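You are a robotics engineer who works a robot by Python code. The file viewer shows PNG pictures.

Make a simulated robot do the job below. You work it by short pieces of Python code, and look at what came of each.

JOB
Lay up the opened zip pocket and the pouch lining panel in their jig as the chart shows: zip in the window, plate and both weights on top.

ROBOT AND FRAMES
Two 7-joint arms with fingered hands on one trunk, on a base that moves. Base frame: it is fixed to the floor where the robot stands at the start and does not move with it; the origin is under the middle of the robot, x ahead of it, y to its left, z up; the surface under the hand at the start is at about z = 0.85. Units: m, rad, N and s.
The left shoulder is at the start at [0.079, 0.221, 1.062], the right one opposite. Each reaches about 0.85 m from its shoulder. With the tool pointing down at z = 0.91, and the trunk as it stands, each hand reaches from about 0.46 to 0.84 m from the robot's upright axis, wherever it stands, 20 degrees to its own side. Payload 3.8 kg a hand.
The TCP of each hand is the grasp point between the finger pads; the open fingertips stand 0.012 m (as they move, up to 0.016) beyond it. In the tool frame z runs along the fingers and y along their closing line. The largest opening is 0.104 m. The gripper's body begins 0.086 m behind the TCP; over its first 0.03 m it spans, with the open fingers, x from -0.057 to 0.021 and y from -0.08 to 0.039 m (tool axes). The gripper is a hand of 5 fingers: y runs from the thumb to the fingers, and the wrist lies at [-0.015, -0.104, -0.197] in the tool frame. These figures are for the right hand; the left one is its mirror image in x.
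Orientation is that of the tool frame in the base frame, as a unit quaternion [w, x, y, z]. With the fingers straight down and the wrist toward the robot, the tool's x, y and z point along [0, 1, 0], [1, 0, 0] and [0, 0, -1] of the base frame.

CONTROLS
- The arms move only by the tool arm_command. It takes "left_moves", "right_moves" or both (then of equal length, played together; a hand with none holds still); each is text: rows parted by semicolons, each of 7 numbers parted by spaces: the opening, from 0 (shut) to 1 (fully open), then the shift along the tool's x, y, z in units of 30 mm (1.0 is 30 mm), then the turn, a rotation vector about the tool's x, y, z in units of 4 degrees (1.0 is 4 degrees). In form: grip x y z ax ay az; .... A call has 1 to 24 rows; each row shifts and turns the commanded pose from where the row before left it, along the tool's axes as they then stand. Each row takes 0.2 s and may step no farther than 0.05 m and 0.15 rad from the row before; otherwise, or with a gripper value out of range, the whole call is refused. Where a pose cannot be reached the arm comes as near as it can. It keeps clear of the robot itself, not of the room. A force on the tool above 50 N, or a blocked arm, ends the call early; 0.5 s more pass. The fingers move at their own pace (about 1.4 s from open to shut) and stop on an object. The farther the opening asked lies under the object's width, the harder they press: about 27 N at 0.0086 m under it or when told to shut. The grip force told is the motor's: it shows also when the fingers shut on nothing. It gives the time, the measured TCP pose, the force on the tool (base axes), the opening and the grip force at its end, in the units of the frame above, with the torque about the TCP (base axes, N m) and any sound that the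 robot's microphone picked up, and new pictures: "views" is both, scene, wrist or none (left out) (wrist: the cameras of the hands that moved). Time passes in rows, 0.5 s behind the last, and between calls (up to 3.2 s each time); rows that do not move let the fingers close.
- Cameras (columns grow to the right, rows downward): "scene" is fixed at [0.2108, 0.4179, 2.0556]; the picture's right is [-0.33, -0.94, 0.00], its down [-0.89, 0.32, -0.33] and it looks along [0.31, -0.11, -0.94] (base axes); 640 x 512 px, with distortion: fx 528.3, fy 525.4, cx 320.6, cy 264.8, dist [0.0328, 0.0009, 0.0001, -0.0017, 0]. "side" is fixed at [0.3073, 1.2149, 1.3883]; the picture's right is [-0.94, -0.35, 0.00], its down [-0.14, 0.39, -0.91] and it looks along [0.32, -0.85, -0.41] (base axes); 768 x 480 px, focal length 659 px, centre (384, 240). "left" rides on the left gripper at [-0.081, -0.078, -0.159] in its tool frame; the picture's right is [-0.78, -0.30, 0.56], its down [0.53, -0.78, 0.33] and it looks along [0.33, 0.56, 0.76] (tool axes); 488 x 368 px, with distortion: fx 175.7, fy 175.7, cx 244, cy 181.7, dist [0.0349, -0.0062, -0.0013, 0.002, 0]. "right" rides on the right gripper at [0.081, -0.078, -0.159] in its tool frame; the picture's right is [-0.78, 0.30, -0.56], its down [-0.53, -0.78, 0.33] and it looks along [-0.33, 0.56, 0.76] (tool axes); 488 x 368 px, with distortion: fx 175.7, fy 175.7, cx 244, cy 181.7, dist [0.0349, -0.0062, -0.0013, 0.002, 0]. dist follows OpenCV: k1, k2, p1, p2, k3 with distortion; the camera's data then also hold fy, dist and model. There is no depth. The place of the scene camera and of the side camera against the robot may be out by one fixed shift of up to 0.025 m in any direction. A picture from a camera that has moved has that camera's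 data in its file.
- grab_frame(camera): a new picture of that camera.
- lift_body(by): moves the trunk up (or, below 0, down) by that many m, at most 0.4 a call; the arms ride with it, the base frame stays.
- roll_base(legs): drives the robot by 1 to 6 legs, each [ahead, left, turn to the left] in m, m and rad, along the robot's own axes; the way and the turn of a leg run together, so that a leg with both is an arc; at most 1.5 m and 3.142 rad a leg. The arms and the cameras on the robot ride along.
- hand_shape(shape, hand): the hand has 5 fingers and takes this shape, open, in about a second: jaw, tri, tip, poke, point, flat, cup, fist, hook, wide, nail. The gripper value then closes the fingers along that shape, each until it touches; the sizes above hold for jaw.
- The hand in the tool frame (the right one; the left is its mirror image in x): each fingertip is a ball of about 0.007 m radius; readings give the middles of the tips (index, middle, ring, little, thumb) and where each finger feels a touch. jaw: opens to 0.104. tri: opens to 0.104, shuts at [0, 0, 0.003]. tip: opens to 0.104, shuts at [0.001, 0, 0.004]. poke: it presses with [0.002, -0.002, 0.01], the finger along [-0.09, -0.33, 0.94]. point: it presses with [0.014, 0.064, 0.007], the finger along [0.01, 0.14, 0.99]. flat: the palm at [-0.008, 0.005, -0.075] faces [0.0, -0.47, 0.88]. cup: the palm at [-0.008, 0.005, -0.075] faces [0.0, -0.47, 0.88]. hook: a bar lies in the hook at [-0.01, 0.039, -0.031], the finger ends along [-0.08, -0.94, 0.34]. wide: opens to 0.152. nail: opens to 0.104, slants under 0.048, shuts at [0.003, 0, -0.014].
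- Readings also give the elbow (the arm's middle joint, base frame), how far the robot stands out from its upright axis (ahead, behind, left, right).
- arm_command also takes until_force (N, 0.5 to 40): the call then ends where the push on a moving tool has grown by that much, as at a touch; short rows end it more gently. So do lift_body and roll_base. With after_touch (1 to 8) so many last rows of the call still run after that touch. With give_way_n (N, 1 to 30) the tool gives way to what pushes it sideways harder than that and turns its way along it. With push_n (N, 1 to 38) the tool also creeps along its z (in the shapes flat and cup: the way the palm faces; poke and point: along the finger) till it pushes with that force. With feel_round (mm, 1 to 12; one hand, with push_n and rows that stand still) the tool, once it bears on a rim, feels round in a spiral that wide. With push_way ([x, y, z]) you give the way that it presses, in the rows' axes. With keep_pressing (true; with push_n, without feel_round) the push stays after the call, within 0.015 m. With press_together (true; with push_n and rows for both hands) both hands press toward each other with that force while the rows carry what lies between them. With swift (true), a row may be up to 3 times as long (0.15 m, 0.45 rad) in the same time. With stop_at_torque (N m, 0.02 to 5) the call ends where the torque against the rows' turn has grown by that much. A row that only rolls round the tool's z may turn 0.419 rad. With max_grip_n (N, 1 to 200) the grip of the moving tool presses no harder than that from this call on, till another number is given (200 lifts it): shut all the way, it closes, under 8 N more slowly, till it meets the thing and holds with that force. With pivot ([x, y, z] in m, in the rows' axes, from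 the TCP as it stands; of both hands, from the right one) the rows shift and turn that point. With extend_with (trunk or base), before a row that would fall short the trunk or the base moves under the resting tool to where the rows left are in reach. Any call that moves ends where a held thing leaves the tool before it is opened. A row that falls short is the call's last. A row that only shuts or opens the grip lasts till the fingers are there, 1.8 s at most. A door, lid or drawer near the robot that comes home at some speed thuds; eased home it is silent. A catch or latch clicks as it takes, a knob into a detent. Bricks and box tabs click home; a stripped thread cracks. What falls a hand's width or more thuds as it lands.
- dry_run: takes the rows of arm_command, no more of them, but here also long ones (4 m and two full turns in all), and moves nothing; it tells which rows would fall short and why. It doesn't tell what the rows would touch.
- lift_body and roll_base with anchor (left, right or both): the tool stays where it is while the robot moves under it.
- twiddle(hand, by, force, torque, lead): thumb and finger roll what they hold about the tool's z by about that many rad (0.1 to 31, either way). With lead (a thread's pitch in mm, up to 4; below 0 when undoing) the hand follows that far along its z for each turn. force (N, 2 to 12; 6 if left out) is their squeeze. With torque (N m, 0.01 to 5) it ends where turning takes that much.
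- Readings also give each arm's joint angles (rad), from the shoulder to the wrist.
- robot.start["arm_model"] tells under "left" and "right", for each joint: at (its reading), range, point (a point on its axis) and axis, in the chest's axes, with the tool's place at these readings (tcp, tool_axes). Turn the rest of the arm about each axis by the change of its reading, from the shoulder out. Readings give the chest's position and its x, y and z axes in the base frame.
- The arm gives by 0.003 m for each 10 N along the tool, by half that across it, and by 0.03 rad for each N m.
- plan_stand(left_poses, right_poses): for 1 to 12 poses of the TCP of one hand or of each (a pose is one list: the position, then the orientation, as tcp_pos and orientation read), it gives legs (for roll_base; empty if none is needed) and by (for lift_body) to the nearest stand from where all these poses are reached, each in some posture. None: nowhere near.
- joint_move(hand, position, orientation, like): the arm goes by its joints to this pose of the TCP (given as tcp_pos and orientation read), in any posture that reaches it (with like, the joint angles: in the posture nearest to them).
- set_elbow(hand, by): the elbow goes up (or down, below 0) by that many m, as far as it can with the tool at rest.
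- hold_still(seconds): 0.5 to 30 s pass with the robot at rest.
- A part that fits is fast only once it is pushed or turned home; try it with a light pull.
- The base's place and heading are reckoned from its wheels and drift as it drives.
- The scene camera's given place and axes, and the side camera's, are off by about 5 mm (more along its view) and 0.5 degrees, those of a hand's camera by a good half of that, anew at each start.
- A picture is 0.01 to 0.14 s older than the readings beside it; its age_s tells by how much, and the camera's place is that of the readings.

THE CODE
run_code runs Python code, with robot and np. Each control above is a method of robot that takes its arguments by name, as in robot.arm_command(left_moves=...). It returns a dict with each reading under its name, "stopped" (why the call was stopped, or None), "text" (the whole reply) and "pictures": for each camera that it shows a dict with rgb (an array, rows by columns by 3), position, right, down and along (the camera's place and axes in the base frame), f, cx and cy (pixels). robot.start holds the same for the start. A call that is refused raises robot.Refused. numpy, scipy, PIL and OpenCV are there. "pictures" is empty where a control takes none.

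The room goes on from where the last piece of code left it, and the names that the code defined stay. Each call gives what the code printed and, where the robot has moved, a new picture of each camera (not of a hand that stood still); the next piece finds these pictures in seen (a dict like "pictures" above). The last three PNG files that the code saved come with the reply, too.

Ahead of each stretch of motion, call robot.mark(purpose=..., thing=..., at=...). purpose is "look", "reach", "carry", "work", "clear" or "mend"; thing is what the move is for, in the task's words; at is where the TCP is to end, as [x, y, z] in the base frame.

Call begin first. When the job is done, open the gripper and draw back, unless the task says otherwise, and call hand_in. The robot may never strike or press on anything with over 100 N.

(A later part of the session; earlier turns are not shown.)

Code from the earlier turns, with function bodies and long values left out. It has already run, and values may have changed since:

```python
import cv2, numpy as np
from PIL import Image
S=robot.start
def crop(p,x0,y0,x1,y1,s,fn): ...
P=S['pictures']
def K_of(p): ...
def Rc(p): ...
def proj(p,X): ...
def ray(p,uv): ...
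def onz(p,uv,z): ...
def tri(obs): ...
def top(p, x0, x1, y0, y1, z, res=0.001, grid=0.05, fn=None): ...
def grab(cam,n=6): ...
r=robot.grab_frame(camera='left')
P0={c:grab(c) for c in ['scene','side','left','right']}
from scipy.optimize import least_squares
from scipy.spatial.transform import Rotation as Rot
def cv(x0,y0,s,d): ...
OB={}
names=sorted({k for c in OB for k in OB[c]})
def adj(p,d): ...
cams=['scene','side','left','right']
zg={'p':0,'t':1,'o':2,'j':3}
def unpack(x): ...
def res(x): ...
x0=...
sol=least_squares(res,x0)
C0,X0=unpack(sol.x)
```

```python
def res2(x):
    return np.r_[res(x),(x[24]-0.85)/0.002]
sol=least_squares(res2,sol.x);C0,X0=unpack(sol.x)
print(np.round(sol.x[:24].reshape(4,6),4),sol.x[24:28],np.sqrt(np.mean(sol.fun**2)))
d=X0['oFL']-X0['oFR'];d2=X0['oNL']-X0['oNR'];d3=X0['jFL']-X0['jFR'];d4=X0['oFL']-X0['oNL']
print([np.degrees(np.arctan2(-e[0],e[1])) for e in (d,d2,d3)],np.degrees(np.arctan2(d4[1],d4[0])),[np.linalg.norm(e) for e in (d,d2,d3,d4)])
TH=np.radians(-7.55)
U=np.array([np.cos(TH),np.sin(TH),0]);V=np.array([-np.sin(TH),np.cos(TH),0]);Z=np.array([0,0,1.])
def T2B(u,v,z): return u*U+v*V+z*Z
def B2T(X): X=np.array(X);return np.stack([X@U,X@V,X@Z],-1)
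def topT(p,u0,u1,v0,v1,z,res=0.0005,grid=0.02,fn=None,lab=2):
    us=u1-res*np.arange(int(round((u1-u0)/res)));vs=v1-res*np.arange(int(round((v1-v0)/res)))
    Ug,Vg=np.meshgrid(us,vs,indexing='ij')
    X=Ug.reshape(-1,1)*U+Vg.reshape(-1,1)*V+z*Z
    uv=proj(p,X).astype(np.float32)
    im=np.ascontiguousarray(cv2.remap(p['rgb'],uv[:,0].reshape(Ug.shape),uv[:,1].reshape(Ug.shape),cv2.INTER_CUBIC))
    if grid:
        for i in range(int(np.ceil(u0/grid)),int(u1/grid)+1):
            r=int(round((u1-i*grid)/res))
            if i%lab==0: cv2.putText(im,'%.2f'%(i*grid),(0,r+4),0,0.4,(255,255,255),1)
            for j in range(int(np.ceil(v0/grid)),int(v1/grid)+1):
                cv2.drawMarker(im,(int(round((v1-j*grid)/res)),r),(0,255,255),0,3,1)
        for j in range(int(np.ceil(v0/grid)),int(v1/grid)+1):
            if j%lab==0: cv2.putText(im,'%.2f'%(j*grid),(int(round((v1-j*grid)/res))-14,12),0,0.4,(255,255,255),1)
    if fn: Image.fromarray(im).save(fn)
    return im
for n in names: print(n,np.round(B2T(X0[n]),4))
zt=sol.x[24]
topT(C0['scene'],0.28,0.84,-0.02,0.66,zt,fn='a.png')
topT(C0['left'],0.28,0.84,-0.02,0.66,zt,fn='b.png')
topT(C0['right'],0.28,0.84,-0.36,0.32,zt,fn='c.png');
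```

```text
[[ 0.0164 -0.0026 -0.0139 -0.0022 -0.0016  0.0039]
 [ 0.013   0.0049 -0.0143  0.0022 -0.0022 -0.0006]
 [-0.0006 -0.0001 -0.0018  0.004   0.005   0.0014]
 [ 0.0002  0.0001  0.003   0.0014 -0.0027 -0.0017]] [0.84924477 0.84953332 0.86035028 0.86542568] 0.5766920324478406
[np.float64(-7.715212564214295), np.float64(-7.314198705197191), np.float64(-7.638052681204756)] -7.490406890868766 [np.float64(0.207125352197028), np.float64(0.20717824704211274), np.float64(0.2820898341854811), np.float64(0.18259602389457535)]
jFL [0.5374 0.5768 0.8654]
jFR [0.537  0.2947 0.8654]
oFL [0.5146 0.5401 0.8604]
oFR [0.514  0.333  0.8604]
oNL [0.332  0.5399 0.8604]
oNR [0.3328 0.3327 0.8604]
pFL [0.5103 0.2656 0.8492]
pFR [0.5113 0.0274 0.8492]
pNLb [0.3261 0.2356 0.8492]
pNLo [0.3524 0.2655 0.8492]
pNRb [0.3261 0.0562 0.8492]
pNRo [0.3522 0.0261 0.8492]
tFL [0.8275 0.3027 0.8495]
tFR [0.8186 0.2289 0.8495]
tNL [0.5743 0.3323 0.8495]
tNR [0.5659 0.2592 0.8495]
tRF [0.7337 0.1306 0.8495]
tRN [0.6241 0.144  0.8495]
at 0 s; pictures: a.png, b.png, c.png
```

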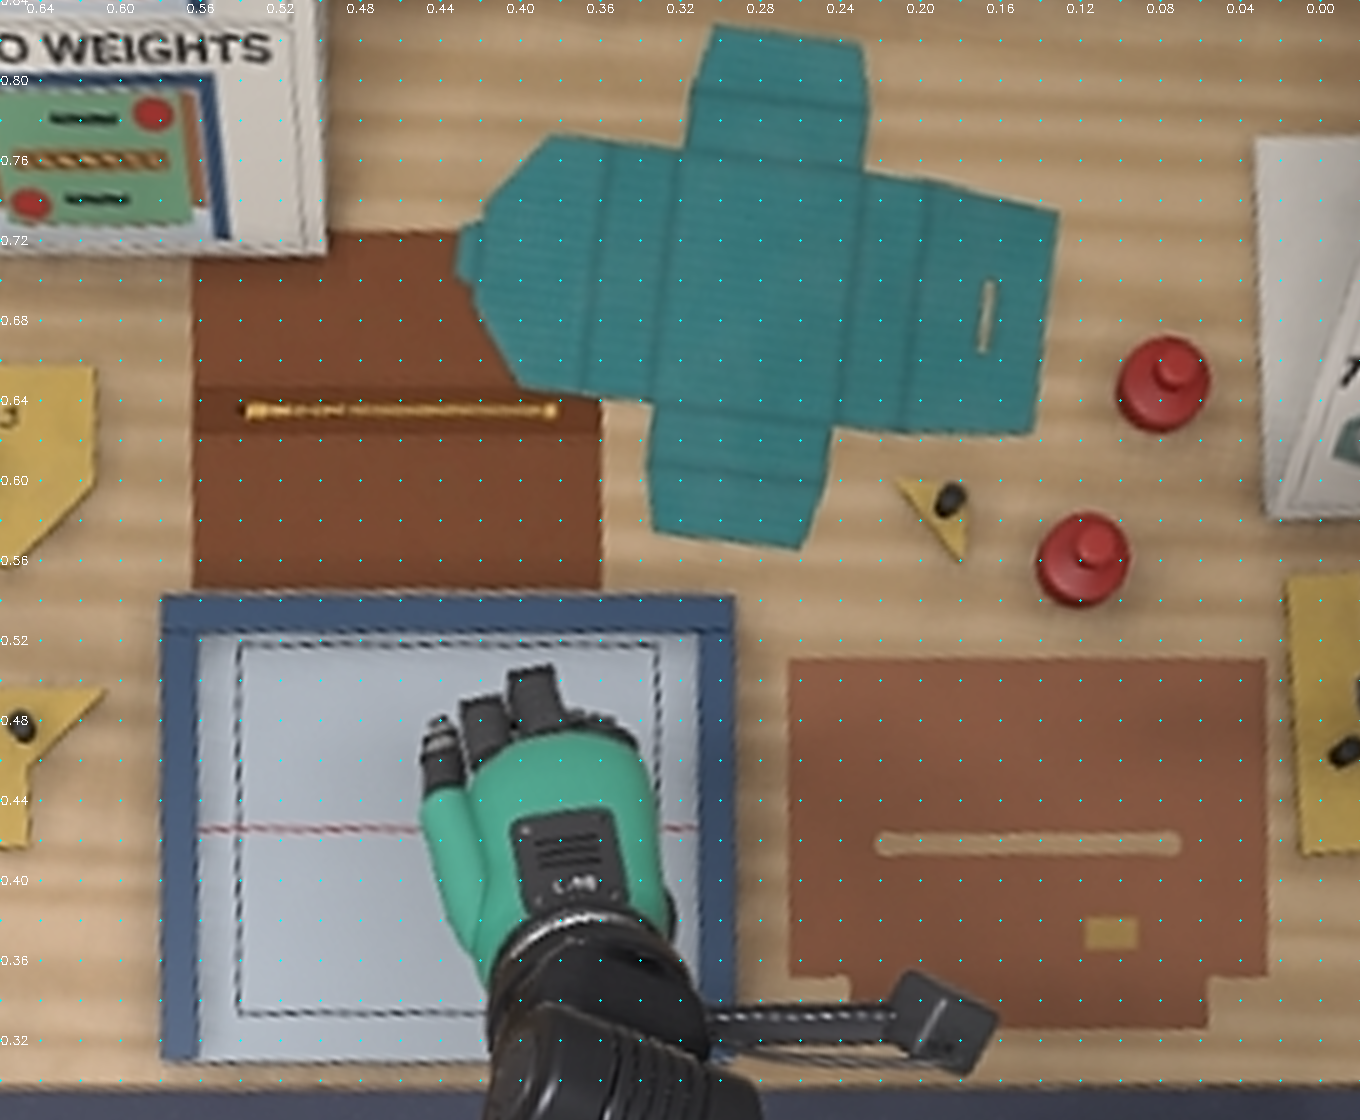

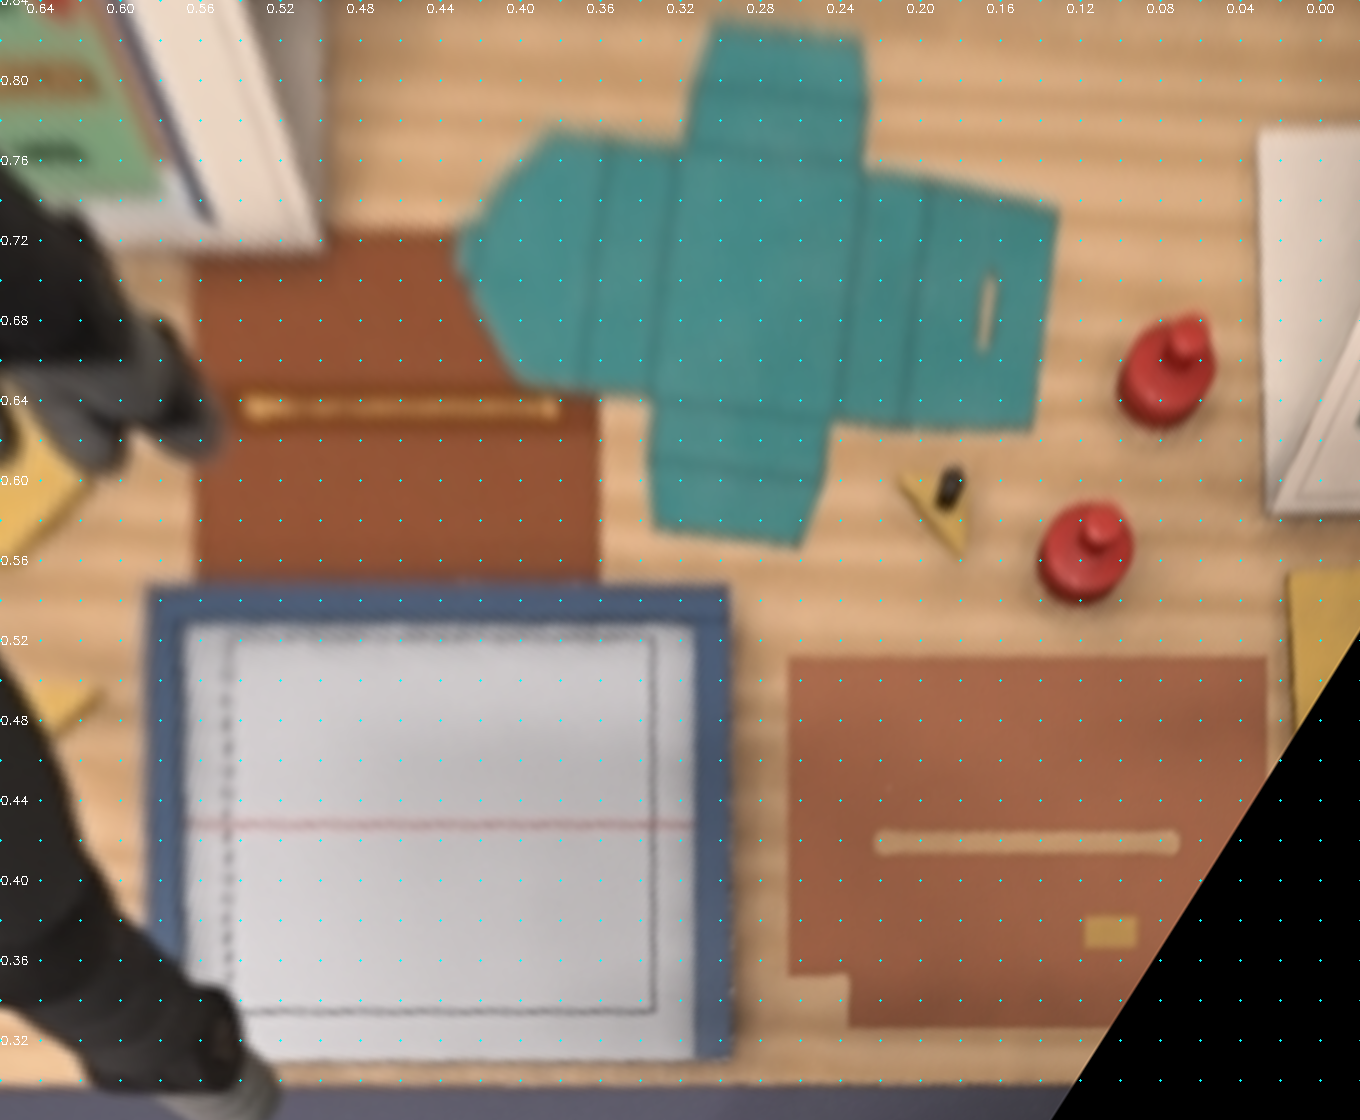

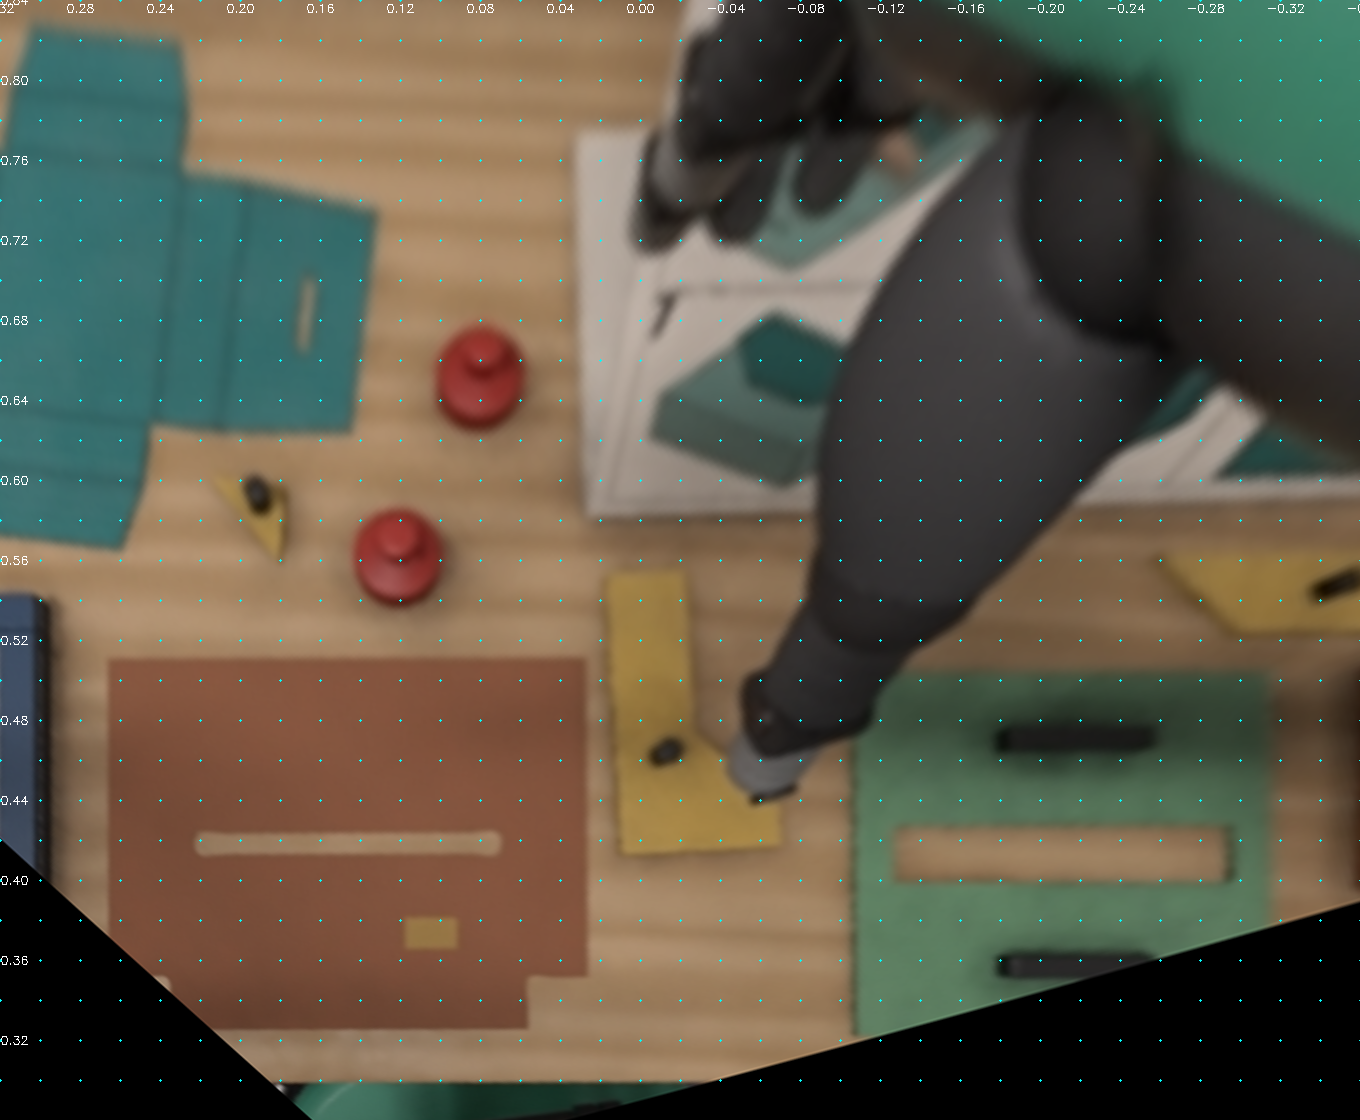

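```python
def q2R(q): return Rot.from_quat([q[1],q[2],q[3],q[0]]).as_matrix()
def R2q(R):
    q=Rot.from_matrix(R).as_quat();return [q[3],q[0],q[1],q[2]]
RD=np.array([[0,1,0],[1,0,0],[0,0,-1.]]).T
def RT(yaw_deg,pitch=0):
    # tool down, y along table-u turned by yaw (ccw +); pitch>0 tips the fingers forward
    return Rot.from_rotvec([0,0,TH+np.radians(yaw_deg)]).as_matrix()@RD@Rot.from_rotvec([-np.radians(pitch),0,0]).as_matrix()
def pose(u,v,z,yaw,pitch=0): return [float(a) for a in list(T2B(u,v,z))+R2q(RT(yaw,pitch))]
AM=S['arm_model']
def fk(h,q):
    m=AM[h];R=np.eye(3);t=np.zeros(3);pts=[];ax=[]
    for i in range(7):
        a=np.array(m['axis'][i]);a=a/np.linalg.norm(a);p=np.array(m['point'][i])
        pts.append(R@p+t);ax.append(R@a)
        Ri=Rot.from_rotvec(a*(q[i]-m['at'][i])).as_matrix()
        t=R@(p-Ri@p)+t;R=R@Ri
    return R@np.array(m['tcp'])+t,R@np.array(m['tool_axes']).T,np.array(pts),np.array(ax)
cp=np.array(S['chest position']);cR=np.array(S['chest axes']).T
for h in ['left','right']:
    p,R,pts,ax=fk(h,S[h+'_joint angles']);print(cp+cR@p,S[h+'_tcp_pos'],np.round(cR@R,2).tolist(),np.round(cp+pts@cR.T,3).tolist())
for yaw in [20,30,45]:
    L=[pose(0.585,0.53,0.86,-yaw),pose(0.585,0.53,0.93,-yaw),pose(0.37,0.505,0.87,-yaw),pose(0.37,0.505,0.93,-yaw)]
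    Rr=[pose(0.585,0.39,0.86,yaw),pose(0.585,0.39,0.93,yaw),pose(0.37,0.365,0.87,yaw),pose(0.37,0.365,0.93,yaw)]
    print(yaw,robot.plan_stand(left_poses=L,right_poses=Rr)['text'])
    L=[pose(0.37,0.22,0.86,-yaw),pose(0.45,0.22,1.05,-yaw),pose(0.37,0.51,0.87,-yaw),pose(0.5,0.51,1.05,-yaw)]
    Rr=[pose(0.37,0.07,0.86,yaw),pose(0.45,0.07,1.05,yaw),pose(0.37,0.36,0.87,yaw),pose(0.5,0.36,1.05,yaw)]
    print(yaw,robot.plan_stand(left_poses=L,right_poses=Rr)['text'])
```

```text
[0.38131338 0.34368442 1.16069258] [0.383, 0.3423, 1.1609] [[0.0, 1.0, -0.0], [1.0, -0.0, -0.0], [-0.0, -0.0, -1.0]] [[0.079, 0.153, 1.061], [0.079, 0.222, 1.061], [0.072, 0.308, 1.079], [0.075, 0.504, 1.143], [0.143, 0.475, 1.222], [0.277, 0.359, 1.358], [0.31, 0.359, 1.314]]
[ 0.4783864 -0.014009   1.0780933] [0.4788, -0.0158, 1.078] [[-0.0, 1.0, -0.0], [1.0, 0.0, 0.0], [0.0, -0.0, -1.0]] [[0.079, -0.151, 1.061], [0.079, -0.22, 1.061], [0.157, -0.257, 1.076], [0.347, -0.32, 1.124], [0.375, -0.23, 1.179], [0.374, -0.029, 1.275], [0.407, -0.029, 1.231]]
20 legs: [[0.075, 0.15, 0.0], [0.0, 0.0, 0.262]]
by: 0.0
20 legs: [[0.075, 0.15, 0.0]]
by: 0.2
30 legs: [[0.075, 0.15, 0.0]]
by: 0.0
30 legs: [[0.075, 0.15, 0.0]]
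by: 0.2
45 legs: [[0.075, 0.15, 0.0]]
by: 0.0
45 legs: [[0.075, 0.15, 0.0]]
by: 0.2
at 0 s; pictures: scene, side
```

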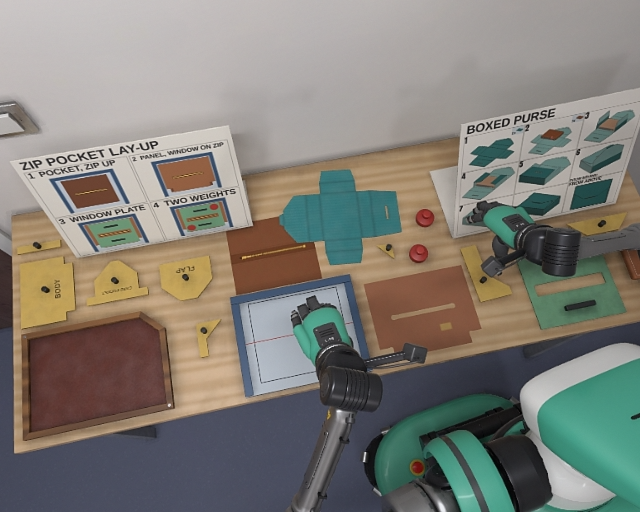

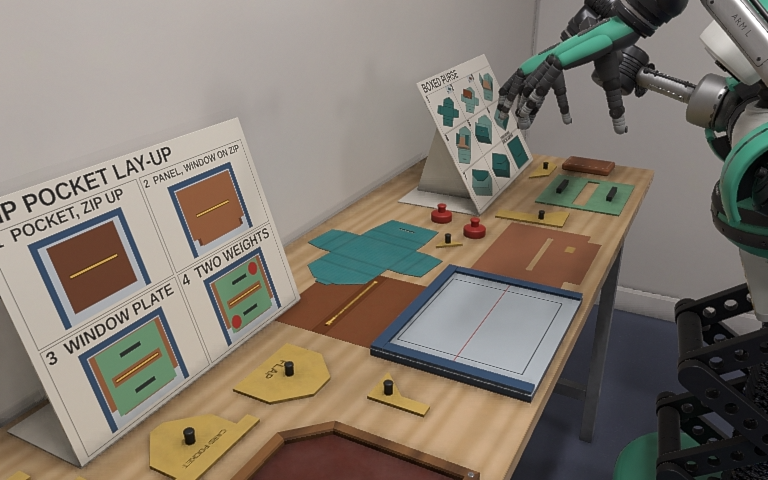

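```python
def RH(h,yaw=0,roll=0,pitch=0):
    # yaw: wrist outward +, roll: top of the hand leans outward +, pitch: fingers tip forward +
    s=1 if h=='right' else -1
    return Rot.from_rotvec([0,0,TH+s*np.radians(yaw)]).as_matrix()@RD@Rot.from_rotvec([-np.radians(pitch),0,0]).as_matrix()@Rot.from_rotvec([0,s*np.radians(roll),0]).as_matrix()
for h,sx in (('right',1),('left',-1)):
    print(h,B2T(RH(h,0,10)@[sx*0.081,-0.078,-0.159]),B2T(RH(h,10,0)@[sx*0.081,-0.078,-0.159]),B2T(RH(h,0,0,10)@[0,0,1]))
def rows_of(p0,R0,wps):
    out=[];p=np.array(p0,float);R=R0
    for (pp,RR,g) in wps:
        d=R.T@(np.array(pp)-p)/0.03;rv=Rot.from_matrix(R.T@RR).as_rotvec()/np.radians(4)
        out.append('%.4f %.4f %.4f %.4f %.4f %.4f %.4f'%(g,*d,*rv));p=np.array(pp,float);R=RR
    return '; '.join(out)
ST=S
def cur(h): return np.array(ST[h+'_tcp_pos']),q2R(ST[h+'_orientation'])
def virt(stand,dz=0):
    # map from the base frame (robot at stand) to where the robot is now
    b=T2B(stand[0],stand[1],0);Rz=Rot.from_rotvec([0,0,-(TH+np.radians(stand[2]))]).as_matrix()
    return lambda p,R,g:(Rz@(np.array(p)-b)-[0,0,dz],Rz@R,g)
def dry(stand,L,Rr,dz=0):
    f=virt(stand,dz);kw={}
    if L: kw['left_moves']=rows_of(*cur('left'),[f(*w) for w in L])
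    if Rr: kw['right_moves']=rows_of(*cur('right'),[f(*w) for w in Rr])
    return robot.dry_run(**kw)
for s,yaw,roll in [(0.17,0,0),(0.17,10,0),(0.17,16,0),(0.17,22,0),(0.17,10,4),(0.17,30,0)]:
    W={}
    for h,sg in(('left',1),('right',-1)):
        R=RH(h,yaw,roll)
        W[h]=[(T2B(0.58,0.4615+sg*s/2,0.95),R,.4),(T2B(0.58,0.4615+sg*s/2,0.86),R,.4),(T2B(0.56,0.45+sg*s/2,0.91),R,0),(T2B(0.37,0.436+sg*s/2,0.87),R,0)]
    print(s,yaw,roll,dry((-0.06,0.32,0),W['left'],W['right'])['text'])
```

```text
right [-0.078       0.05215937  0.17064994] [-0.09088051  0.06622487  0.159     ] [ 1.73648178e-01 -1.20242659e-18 -9.84807753e-01]
left [-0.078      -0.05215937  0.17064994] [-0.09088051 -0.06622487  0.159     ] [ 1.73648178e-01 -1.20242659e-18 -9.84807753e-01]
0.17 0 0 left hand would fall short: row 4 (row 4: joint 4 at its end (1 is at the shoulder); short by 0.004 m and 0.0 rad; the last pose is in reach with the trunk moved by 0.05 m; with extend_with the robot looks for a place from which the rows are in reach)
left fingertips at the last pose, as now bent (base frame): [[0.487, 0.195, 0.868], [0.488, 0.212, 0.867], [0.489, 0.229, 0.871], [0.486, 0.244, 0.89], [0.37, 0.201, 0.869]]
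right fingertips at the last pose, as now bent (base frame): [[0.488, 0.037, 0.868], [0.489, 0.02, 0.867], [0.489, 0.003, 0.871], [0.487, -0.012, 0.89], [0.371, 0.031, 0.869]]
0.17 10 0 every row is in reach
left fingertips at the last pose, as now bent (base frame): [[0.485, 0.185, 0.868], [0.489, 0.202, 0.867], [0.493, 0.218, 0.871], [0.493, 0.234, 0.89], [0.371, 0.212, 0.869]]
right fingertips at the last pose, as now bent (base frame): [[0.486, 0.047, 0.868], [0.49, 0.03, 0.867], [0.493, 0.014, 0.871], [0.494, -0.001, 0.89], [0.372, 0.021, 0.869]]
0.17 16 0 every row is in reach
left fingertips at the last pose, as now bent (base frame): [[0.483, 0.18, 0.868], [0.489, 0.196, 0.867], [0.494, 0.212, 0.871], [0.496, 0.227, 0.89], [0.372, 0.218, 0.869]]
right fingertips at the last pose, as now bent (base frame): [[0.484, 0.053, 0.868], [0.49, 0.037, 0.867], [0.494, 0.02, 0.871], [0.497, 0.005, 0.89], [0.373, 0.015, 0.869]]
0.17 22 0 every row is in reach
left fingertips at the last pose, as now bent (base frame): [[0.481, 0.174, 0.868], [0.488, 0.189, 0.867], [0.495, 0.205, 0.871], [0.498, 0.22, 0.89], [0.374, 0.223, 0.869]]
right fingertips at the last pose, as now bent (base frame): [[0.482, 0.058, 0.868], [0.489, 0.043, 0.867], [0.495, 0.027, 0.871], [0.499, 0.013, 0.89], [0.375, 0.009, 0.869]]
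0.17 10 4 every row is in reach
left fingertips at the last pose, as now bent (base frame): [[0.485, 0.185, 0.868], [0.489, 0.202, 0.866], [0.493, 0.218, 0.869], [0.493, 0.235, 0.886], [0.371, 0.211, 0.868]]
right fingertips at the last pose, as now bent (base frame): [[0.486, 0.047, 0.868], [0.49, 0.031, 0.866], [0.493, 0.014, 0.869], [0.494, -0.003, 0.887], [0.372, 0.021, 0.869]]
0.17 30 0 every row is in reach
left fingertips at the last pose, as now bent (base frame): [[0.476, 0.167, 0.868], [0.486, 0.181, 0.867], [0.495, 0.196, 0.871], [0.5, 0.21, 0.89], [0.378, 0.231, 0.869]]
right fingertips at the last pose, as now bent (base frame): [[0.477, 0.065, 0.868], [0.487, 0.051, 0.867], [0.495, 0.036, 0.871], [0.501, 0.022, 0.89], [0.379, 0.002, 0.869]]
at 0 s; pictures: scene, side
```

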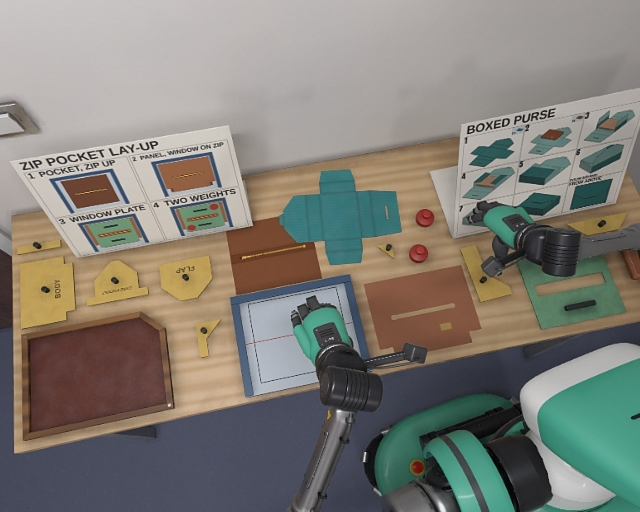

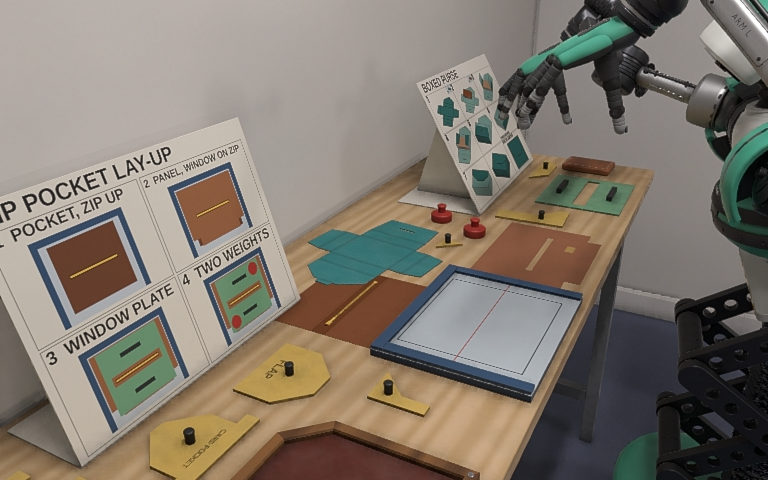

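```python
def short(r): return [l for l in r['text'].split('\n') if 'fingertips' not in l]
for stand in [(-0.08,0.30,0),(-0.06,0.28,0),(-0.10,0.33,0)]:
    W={}
    for h,sg in(('left',1),('right',-1)):
        R=RH(h,16,3);s=0.168
        W[h]=[(T2B(0.58,0.4615+sg*s/2,0.95),R,.4),(T2B(0.58,0.4615+sg*s/2,0.855),R,.4),(T2B(0.56,0.45+sg*s/2,0.91),R,0),(T2B(0.36,0.436+sg*s/2,0.87),R,0),
          (T2B(0.40,0.436+sg*s/2,0.95),R,0),(T2B(0.475,0.146+sg*s/2,0.92),R,0),(T2B(0.475,0.146+sg*s/2,0.86),R,0),(T2B(0.38,0.146+sg*s/2,1.06),R,0),(T2B(0.33,0.436+sg*s/2,1.05),R,0),(T2B(0.48,0.436+sg*s/2,0.87),R,0)]
    print(stand,short(dry(stand,W['left'],W['right'])))
    R=RH('right',0)
    print(short(dry(stand,None,[(T2B(0.41,-0.21,0.95),R,1),(T2B(0.41,-0.21,0.865),R,1),(T2B(0.41,-0.21,0.95),R,1),(T2B(0.423,0.436,0.95),R,1),(T2B(0.423,0.436,0.875),R,1),(T2B(0.56,0.12,0.95),R,1),(T2B(0.644,0.08,0.87),R,1),(T2B(0.36,0.51,0.9),R,1)])))
im=P0['scene']['rgb'].copy()
for h in ['left','right']:
    print(h,proj(C0['scene'],P0[h]['position']),proj(C0['side'],P0[h]['position']))
crop(P0['side'],520,150,660,230,10,'a.png')
crop(P0['side'],420,190,500,250,12,'b.png')
crop(P0['side'],480,0,700,150,6,'c.png')
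```

```text
(-0.08, 0.3, 0) ['left hand would fall short: row 6, 7, 8, 9 (row 6: joint 1, 2 at its end (1 is at the shoulder); short by 0.063 m and 0.0 rad; another posture of the arm reaches the last pose; with extend_with the robot looks for a place from which the rows are in reach)']
['right hand would fall short: row 1, 2, 3 (row 1: joint 7 at its end (1 is at the shoulder); short by 0.02 m and 0.0 rad; another posture of the arm reaches the last pose; with extend_with the robot looks for a place from which the rows are in reach)']
(-0.06, 0.28, 0) ['left hand would fall short: row 6, 7, 8 (row 6: joint 1, 2 at its end (1 is at the shoulder); short by 0.038 m and 0.0 rad; another posture of the arm reaches the last pose; with extend_with the robot looks for a place from which the rows are in reach)']
['every row is in reach']
(-0.1, 0.33, 0) ['left hand would fall short: row 6, 7, 8, 9 (row 6: joint 1, 2 at its end (1 is at the shoulder); short by 0.101 m and 0.0 rad; another posture of the arm reaches the last pose; with extend_with the robot looks for a place from which the rows are in reach)']
['right hand would fall short: row 1, 2, 3 (row 1: joint 7 at its end (1 is at the shoulder); short by 0.052 m and 0.0 rad; another posture of the arm reaches the last pose; with extend_with the robot looks for a place from which the rows are in reach)']
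left [[406.89029702 352.28282842]] [[658.27470657 -13.9857912 ]]
right [[489.11423045 265.0664851 ]] [[584.7764481   33.73605636]]
at 0 s; pictures: scene, side, a.png, b.png, c.png
```

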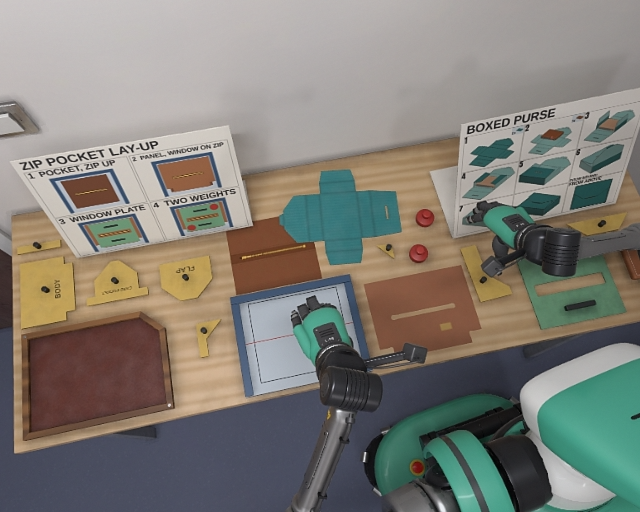

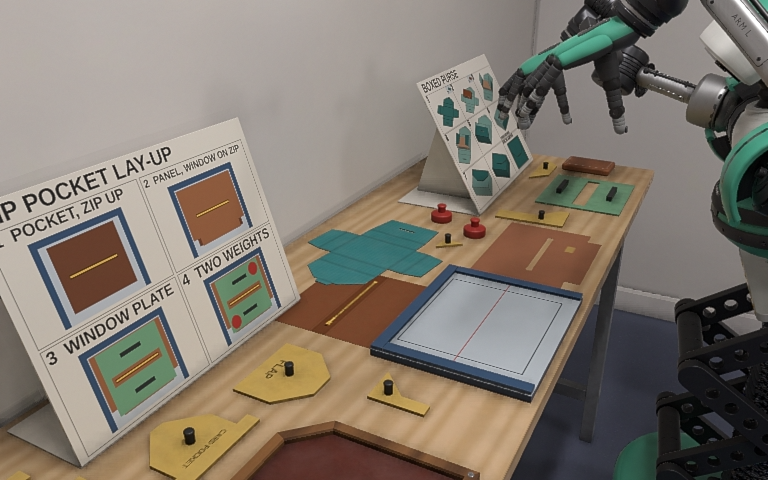

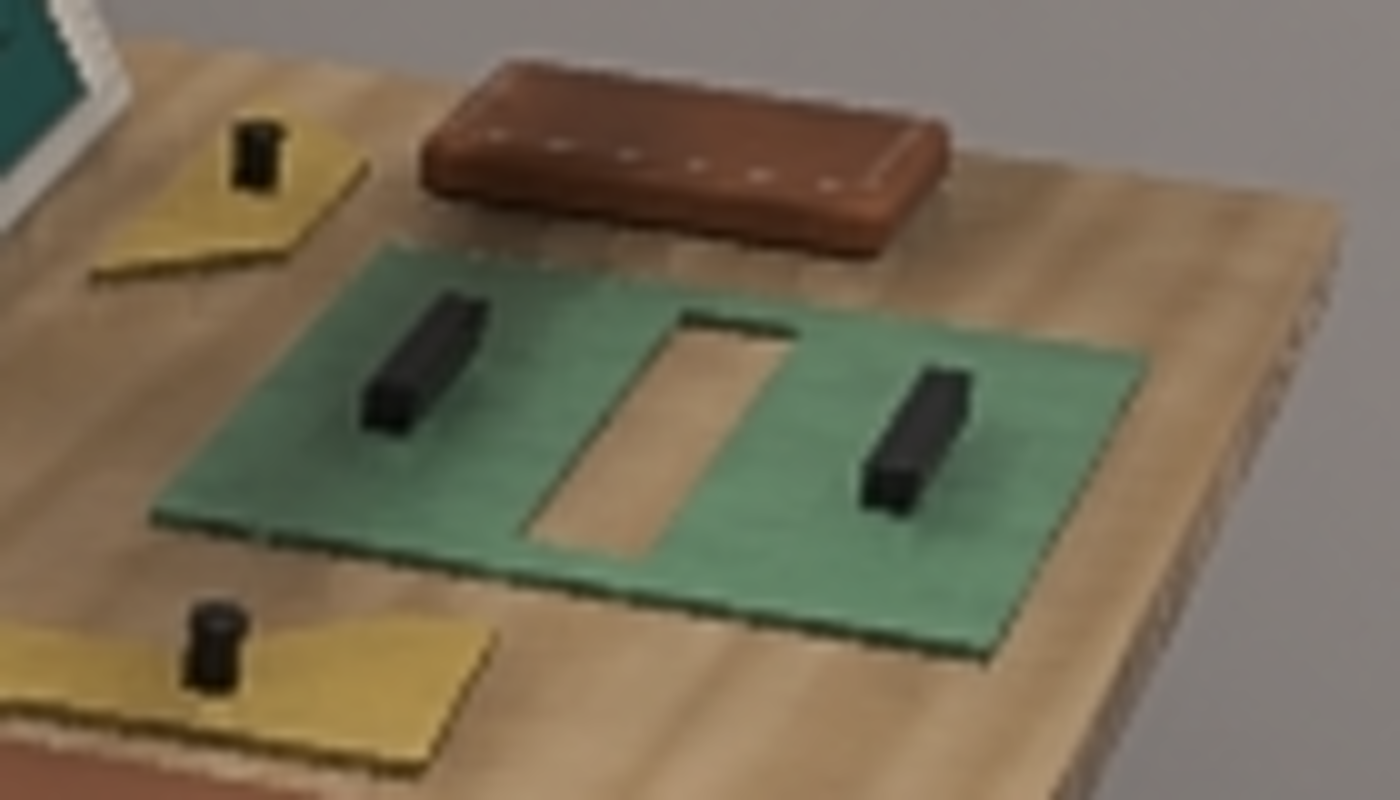

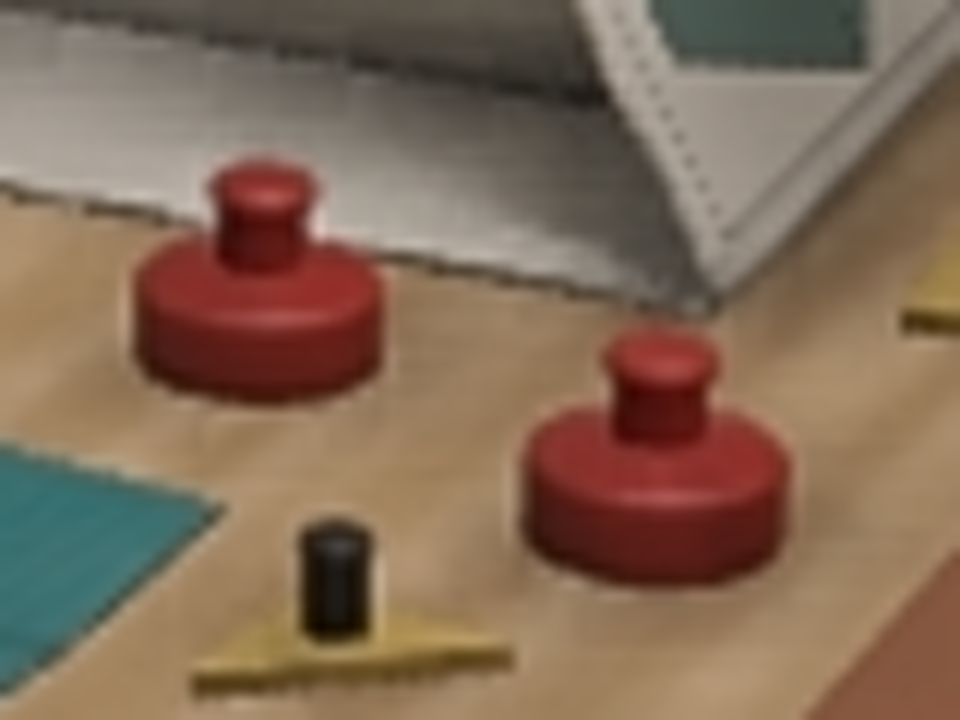

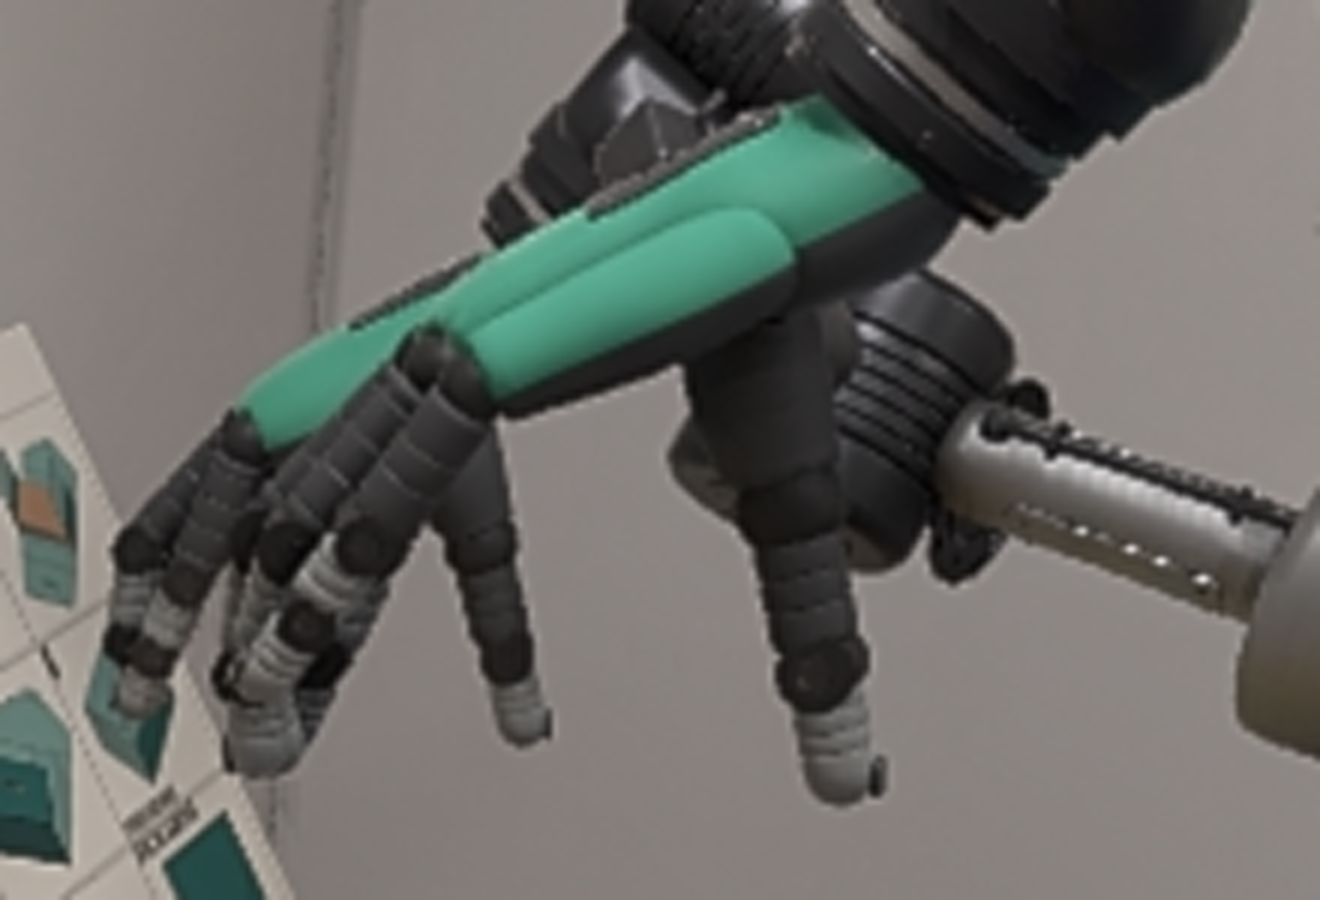

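```python
def ik(h,p,R,q0,wn=0.02,qn=None):
    rg=np.array(AM[h]['range']);mid=rg.mean(1);half=(rg[:,1]-rg[:,0])/2
    def f(q):
        pp,RR,pts,_=fk(h,q)
        return np.r_[(pp-p)*30,Rot.from_matrix(RR@R.T).as_rotvec()*6,wn*((q-mid)/half)**3*3]
    s=least_squares(f,np.clip(q0,rg[:,0]+1e-3,rg[:,1]-1e-3),bounds=(rg[:,0],rg[:,1]))
    q=s.x;return q,np.linalg.norm(s.fun[:3])/30,np.min(np.minimum(q-rg[:,0],rg[:,1]-q))
keyp={'left':[],'right':[]}
for h,sg in(('left',1),('right',-1)):
    R=RH(h,16,3);s=0.168
    keyp[h]=[(T2B(0.58,0.4615+sg*s/2,0.86),R),(T2B(0.36,0.436+sg*s/2,0.87),R),(T2B(0.475,0.146+sg*s/2,0.86),R),(T2B(0.38,0.146+sg*s/2,1.06),R),(T2B(0.33,0.436+sg*s/2,1.05),R),(T2B(0.48,0.436+sg*s/2,0.87),R)]
R=RH('right',0)
keyp['right']+=[(T2B(0.41,-0.21,0.865),R),(T2B(0.423,0.436,0.875),R),(T2B(0.644,0.08,0.87),R),(T2B(0.36,0.51,0.9),R)]
qn={'left':np.array([1.0,0.6,-0.5,1.5,0.5,-0.8,0.5]),'right':np.array([1.0,0.6,-0.5,1.5,-0.5,0.8,-0.5])}
for stand,dz in [((-0.06,0.30,0),0),((-0.04,0.30,0),0.15)]:
    f=virt(stand,dz);print(stand,dz)
    for h in keyp:
        q=qn[h] if h=='left' else np.array(S['right_joint angles'])
        if h=='left': q=np.array(S['right_joint angles'])*[1,1,1,1,-1,-1,-1]
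        for p,R in keyp[h]:
            pb,Rb,_=f(p,R,0)
            q,e,m=ik(h,cR.T@(pb-cp),cR.T@Rb,q)
            print(' ',h,np.round(B2T(p),2),np.round(q,2),'err %.3f margin %.2f'%(e,m),'elbow',np.round(cp+cR@fk(h,q)[2][3]+[0,0,dz],2))
```

```text
(-0.06, 0.3, 0) 0
  left [0.58 0.55 0.86] [ 1.48  0.98 -1.14  1.61  1.24 -1.09  0.33] err 0.000 margin 0.91 elbow [0.26 0.45 1.01]
  left [0.36 0.52 0.87] [ 0.4   1.69 -0.16  2.5   1.23 -0.94  0.8 ] err 0.000 margin 0.01 elbow [0.1  0.51 1.1 ]
  left [0.48 0.23 0.86] [ 1.76  0.38 -1.53  1.79  0.95 -1.3   1.22] err 0.000 margin 0.71 elbow [0.36 0.3  1.05]
  left [0.38 0.23 1.06] [ 2.29  0.39 -1.43  1.91  1.49 -1.49  1.31] err 0.000 margin 0.52 elbow [0.33 0.31 1.19]
  left [0.33 0.52 1.05] [ 1.89  1.45 -0.93  2.37  1.73 -1.52  0.71] err 0.000 margin 0.14 elbow [0.14 0.51 1.08]
  left [0.48 0.52 0.87] [ 1.43  1.22 -1.13  2.06  1.19 -1.12  0.59] err 0.000 margin 0.45 elbow [0.2  0.49 1.03]
  right [0.58 0.38 0.86] [ 1.91  0.21 -1.71  1.31 -1.95  1.02 -2.15] err 0.000 margin 0.61 elbow [ 0.37 -0.25  1.08]
  right [0.36 0.35 0.87] [ 2.06  0.46 -1.75  2.22 -2.09  1.3  -1.53] err 0.000 margin 0.30 elbow [ 0.35 -0.32  1.12]
  right [0.48 0.06 0.86] [ 1.64  1.31 -1.39  2.07 -1.89  1.01 -2.57] err 0.000 margin 0.43 elbow [ 0.18 -0.49  1.05]
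  right [0.38 0.06 1.06] [ 1.97  1.38 -1.06  2.19 -1.47  1.51 -2.55] err 0.000 margin 0.33 elbow [ 0.16 -0.5   1.09]
  right [0.33 0.35 1.05] [ 2.36  0.48 -1.43  2.11 -1.59  1.49 -1.71] err 0.000 margin 0.41 elbow [ 0.31 -0.33  1.21]
  right [0.48 0.35 0.87] [ 1.97  0.43 -1.72  1.82 -2.05  1.16 -1.87] err 0.000 margin 0.69 elbow [ 0.35 -0.32  1.1 ]
  right [ 0.41 -0.21  0.86] [ 1.3   1.85 -1.15  1.89 -1.57  0.81 -3.  ] err 0.003 margin 0.00 elbow [ 0.04 -0.51  1.1 ]
  right [0.42 0.44 0.88] [ 2.12  0.03 -1.79  1.7  -1.95  1.4  -1.4 ] err 0.000 margin 0.43 elbow [ 0.36 -0.2   1.14]
  right [0.64 0.08 0.87] [ 1.88  0.75 -1.65  1.35 -1.92  1.03 -2.42] err 0.000 margin 0.58 elbow [ 0.31 -0.4   1.07]
  right [0.36 0.51 0.9 ] [ 2.19 -0.22 -1.72  1.58 -1.84  1.49 -1.31] err 0.000 margin 0.18 elbow [ 0.34 -0.13  1.16]
(-0.04, 0.3, 0) 0.15
  left [0.58 0.55 0.86] [ 1.03  0.92 -0.95  1.57  0.99 -0.89  0.31] err 0.000 margin 0.94 elbow [0.23 0.44 1.08]
  left [0.36 0.52 0.87] [ 0.38  1.49 -0.69  2.42  0.58 -0.79  0.97] err 0.000 margin 0.09 elbow [0.11 0.51 1.17]
  left [0.48 0.23 0.86] [ 1.23  0.35 -1.4   1.74  0.47 -1.26  1.14] err 0.000 margin 0.75 elbow [0.32 0.3  1.06]
  left [0.38 0.23 1.06] [ 2.05  0.41 -1.61  2.15  1.13 -1.4   1.55] err 0.000 margin 0.36 elbow [0.35 0.31 1.27]
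  left [0.33 0.52 1.05] [ 1.    1.71 -0.59  2.51  1.53 -1.07  0.64] err 0.019 margin 0.00 elbow [0.08 0.51 1.25]
  left [0.48 0.52 0.87] [ 0.86  1.16 -0.93  2.02  0.83 -0.9   0.63] err 0.000 margin 0.49 elbow [0.17 0.48 1.11]
  right [0.58 0.38 0.86] [ 1.66  0.18 -1.83  1.28 -2.23  0.86 -1.97] err 0.000 margin 0.58 elbow [ 0.37 -0.24  1.16]
  right [0.36 0.35 0.87] [ 1.75  0.39 -1.99  2.15 -2.56  1.25 -1.35] err 0.000 margin 0.30 elbow [ 0.36 -0.31  1.18]
  right [0.48 0.06 0.86] [ 1.32  1.27 -1.5   2.01 -2.27  0.72 -2.4 ] err 0.000 margin 0.50 elbow [ 0.18 -0.49  1.16]
  right [0.38 0.06 1.06] [ 0.63  1.87 -0.27  2.47 -1.65  0.86 -2.47] err 0.000 margin 0.04 elbow [ 0.08 -0.5   1.29]
  right [0.33 0.35 1.05] [-1.15  2.57  1.56  2.4  -2.07  1.4  -1.52] err 0.013 margin 0.00 elbow [ 0.34 -0.35  1.26]
  right [0.48 0.35 0.87] [-1.15  2.57  0.99  1.99 -2.46  0.7  -1.49] err 0.054 margin 0.00 elbow [ 0.34 -0.36  1.24]
  right [ 0.41 -0.21  0.86] [-1.15  1.35  0.99  1.82 -1.82  0.54 -3.  ] err 0.001 margin 0.00 elbow [ 0.04 -0.51  1.19]
  right [0.42 0.44 0.88] [-1.15  2.57  0.76  1.9  -0.71 -0.18 -3.  ] err 0.094 margin 0.00 elbow [ 0.33 -0.36  1.23]
  right [0.64 0.08 0.87] [-1.13  2.55  0.79  1.35 -1.92  0.53 -2.02] err 0.000 margin 0.01 elbow [ 0.33 -0.36  1.24]
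  right [0.36 0.51 0.9 ] [-1.15  2.57  1.13  2.27 -2.43  0.85 -1.15] err 0.147 margin 0.00 elbow [ 0.34 -0.36  1.24]
at 0 s; pictures: none, as the robot has not moved
```

```python
import itertools,time
qr0=np.array([1.91,0.3,-1.7,1.4,-1.95,1.02,-2.1]);ql0=np.array([1.5,0.98,-1.14,1.61,1.24,-1.09,0.33])
t0=time.time()
for stand in [(-0.06,0.28,0),(-0.09,0.28,0),(-0.09,0.32,0),(-0.12,0.32,0),(-0.12,0.28,8),(-0.09,0.24,8),(-0.09,0.33,-6)]:
    f=virt(stand,0);out=[]
    for h in keyp:
        q=ql0 if h=='left' else qr0;o=[]
        for p,R in keyp[h]:
            pb,Rb,_=f(p,R,0)
            q,e,m=ik(h,cR.T@(pb-cp),cR.T@Rb,q)
            o.append('%.2f(%.1f)'%(m if e<0.001 else -e,q[1]))
        out.append(' '.join(o))
    print(stand);print('  L',out[0]);print('  R',out[1])
print(time.time()-t0)
```

```text
(-0.06, 0.28, 0)
  L 0.92(1.0) 0.03(1.7) 0.67(0.4) 0.51(0.5) 0.16(1.5) 0.47(1.3)
  R 0.55(0.1) 0.35(0.4) 0.43(1.3) 0.31(1.3) 0.46(0.4) 0.74(0.4) 0.00(1.8) 0.37(-0.0) 0.63(0.7) 0.11(-0.3)
(-0.09, 0.28, 0)
  L 0.92(0.9) 0.13(1.5) 0.74(0.4) 0.53(0.4) 0.24(1.4) 0.59(1.2)
  R 0.48(0.1) 0.43(0.4) 0.46(1.2) 0.41(1.3) 0.53(0.4) 0.74(0.3) 0.01(1.8) 0.36(-0.0) 0.53(0.6) 0.12(-0.3)
(-0.09, 0.32, 0)
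  L 0.91(0.9) 0.11(1.4) 0.68(0.3) 0.54(0.3) 0.22(1.3) 0.57(1.1)
  R 0.61(0.2) 0.34(0.5) 0.33(1.3) 0.36(1.4) 0.44(0.5) 0.77(0.5) -0.01(1.8) 0.50(0.1) 0.44(0.7) 0.26(-0.1)
(-0.12, 0.32, 0)
  L 0.91(0.8) 0.22(1.3) 0.64(0.2) 0.56(0.3) 0.31(1.3) 0.70(1.0)
  R 0.52(0.1) 0.43(0.5) 0.28(1.2) 0.33(1.3) 0.52(0.5) 0.82(0.4) -0.01(1.7) 0.48(0.1) 0.32(0.5) 0.26(-0.1)
(-0.12, 0.28, 8)
  L 0.91(0.5) 0.35(1.2) 0.55(0.1) 0.60(0.2) 0.43(1.2) 0.86(0.8)
  R 0.66(0.3) 0.40(0.6) 0.41(1.3) 0.42(1.4) 0.50(0.6) 0.82(0.5) -0.00(1.9) 0.54(0.1) 0.50(0.8) 0.30(-0.1)
(-0.09, 0.24, 8)
  L 0.90(0.7) 0.28(1.4) 0.72(0.3) 0.58(0.4) 0.37(1.3) 0.75(1.0)
  R 0.59(0.2) 0.42(0.4) 0.42(1.3) 0.30(1.4) 0.50(0.4) 0.81(0.4) 0.11(2.0) 0.41(0.0) 0.68(0.8) 0.15(-0.2)
(-0.09, 0.33, -6)
  L 0.92(1.0) 0.02(1.7) 0.70(0.4) 0.50(0.4) 0.15(1.5) 0.47(1.3)
  R 0.45(0.0) 0.41(0.4) 0.28(1.1) 0.33(1.2) 0.50(0.5) 0.74(0.3) -0.01(1.5) 0.40(-0.0) 0.34(0.5) 0.17(-0.2)
15.515479326248169
at 0 s; pictures: none, as the robot has not moved
```

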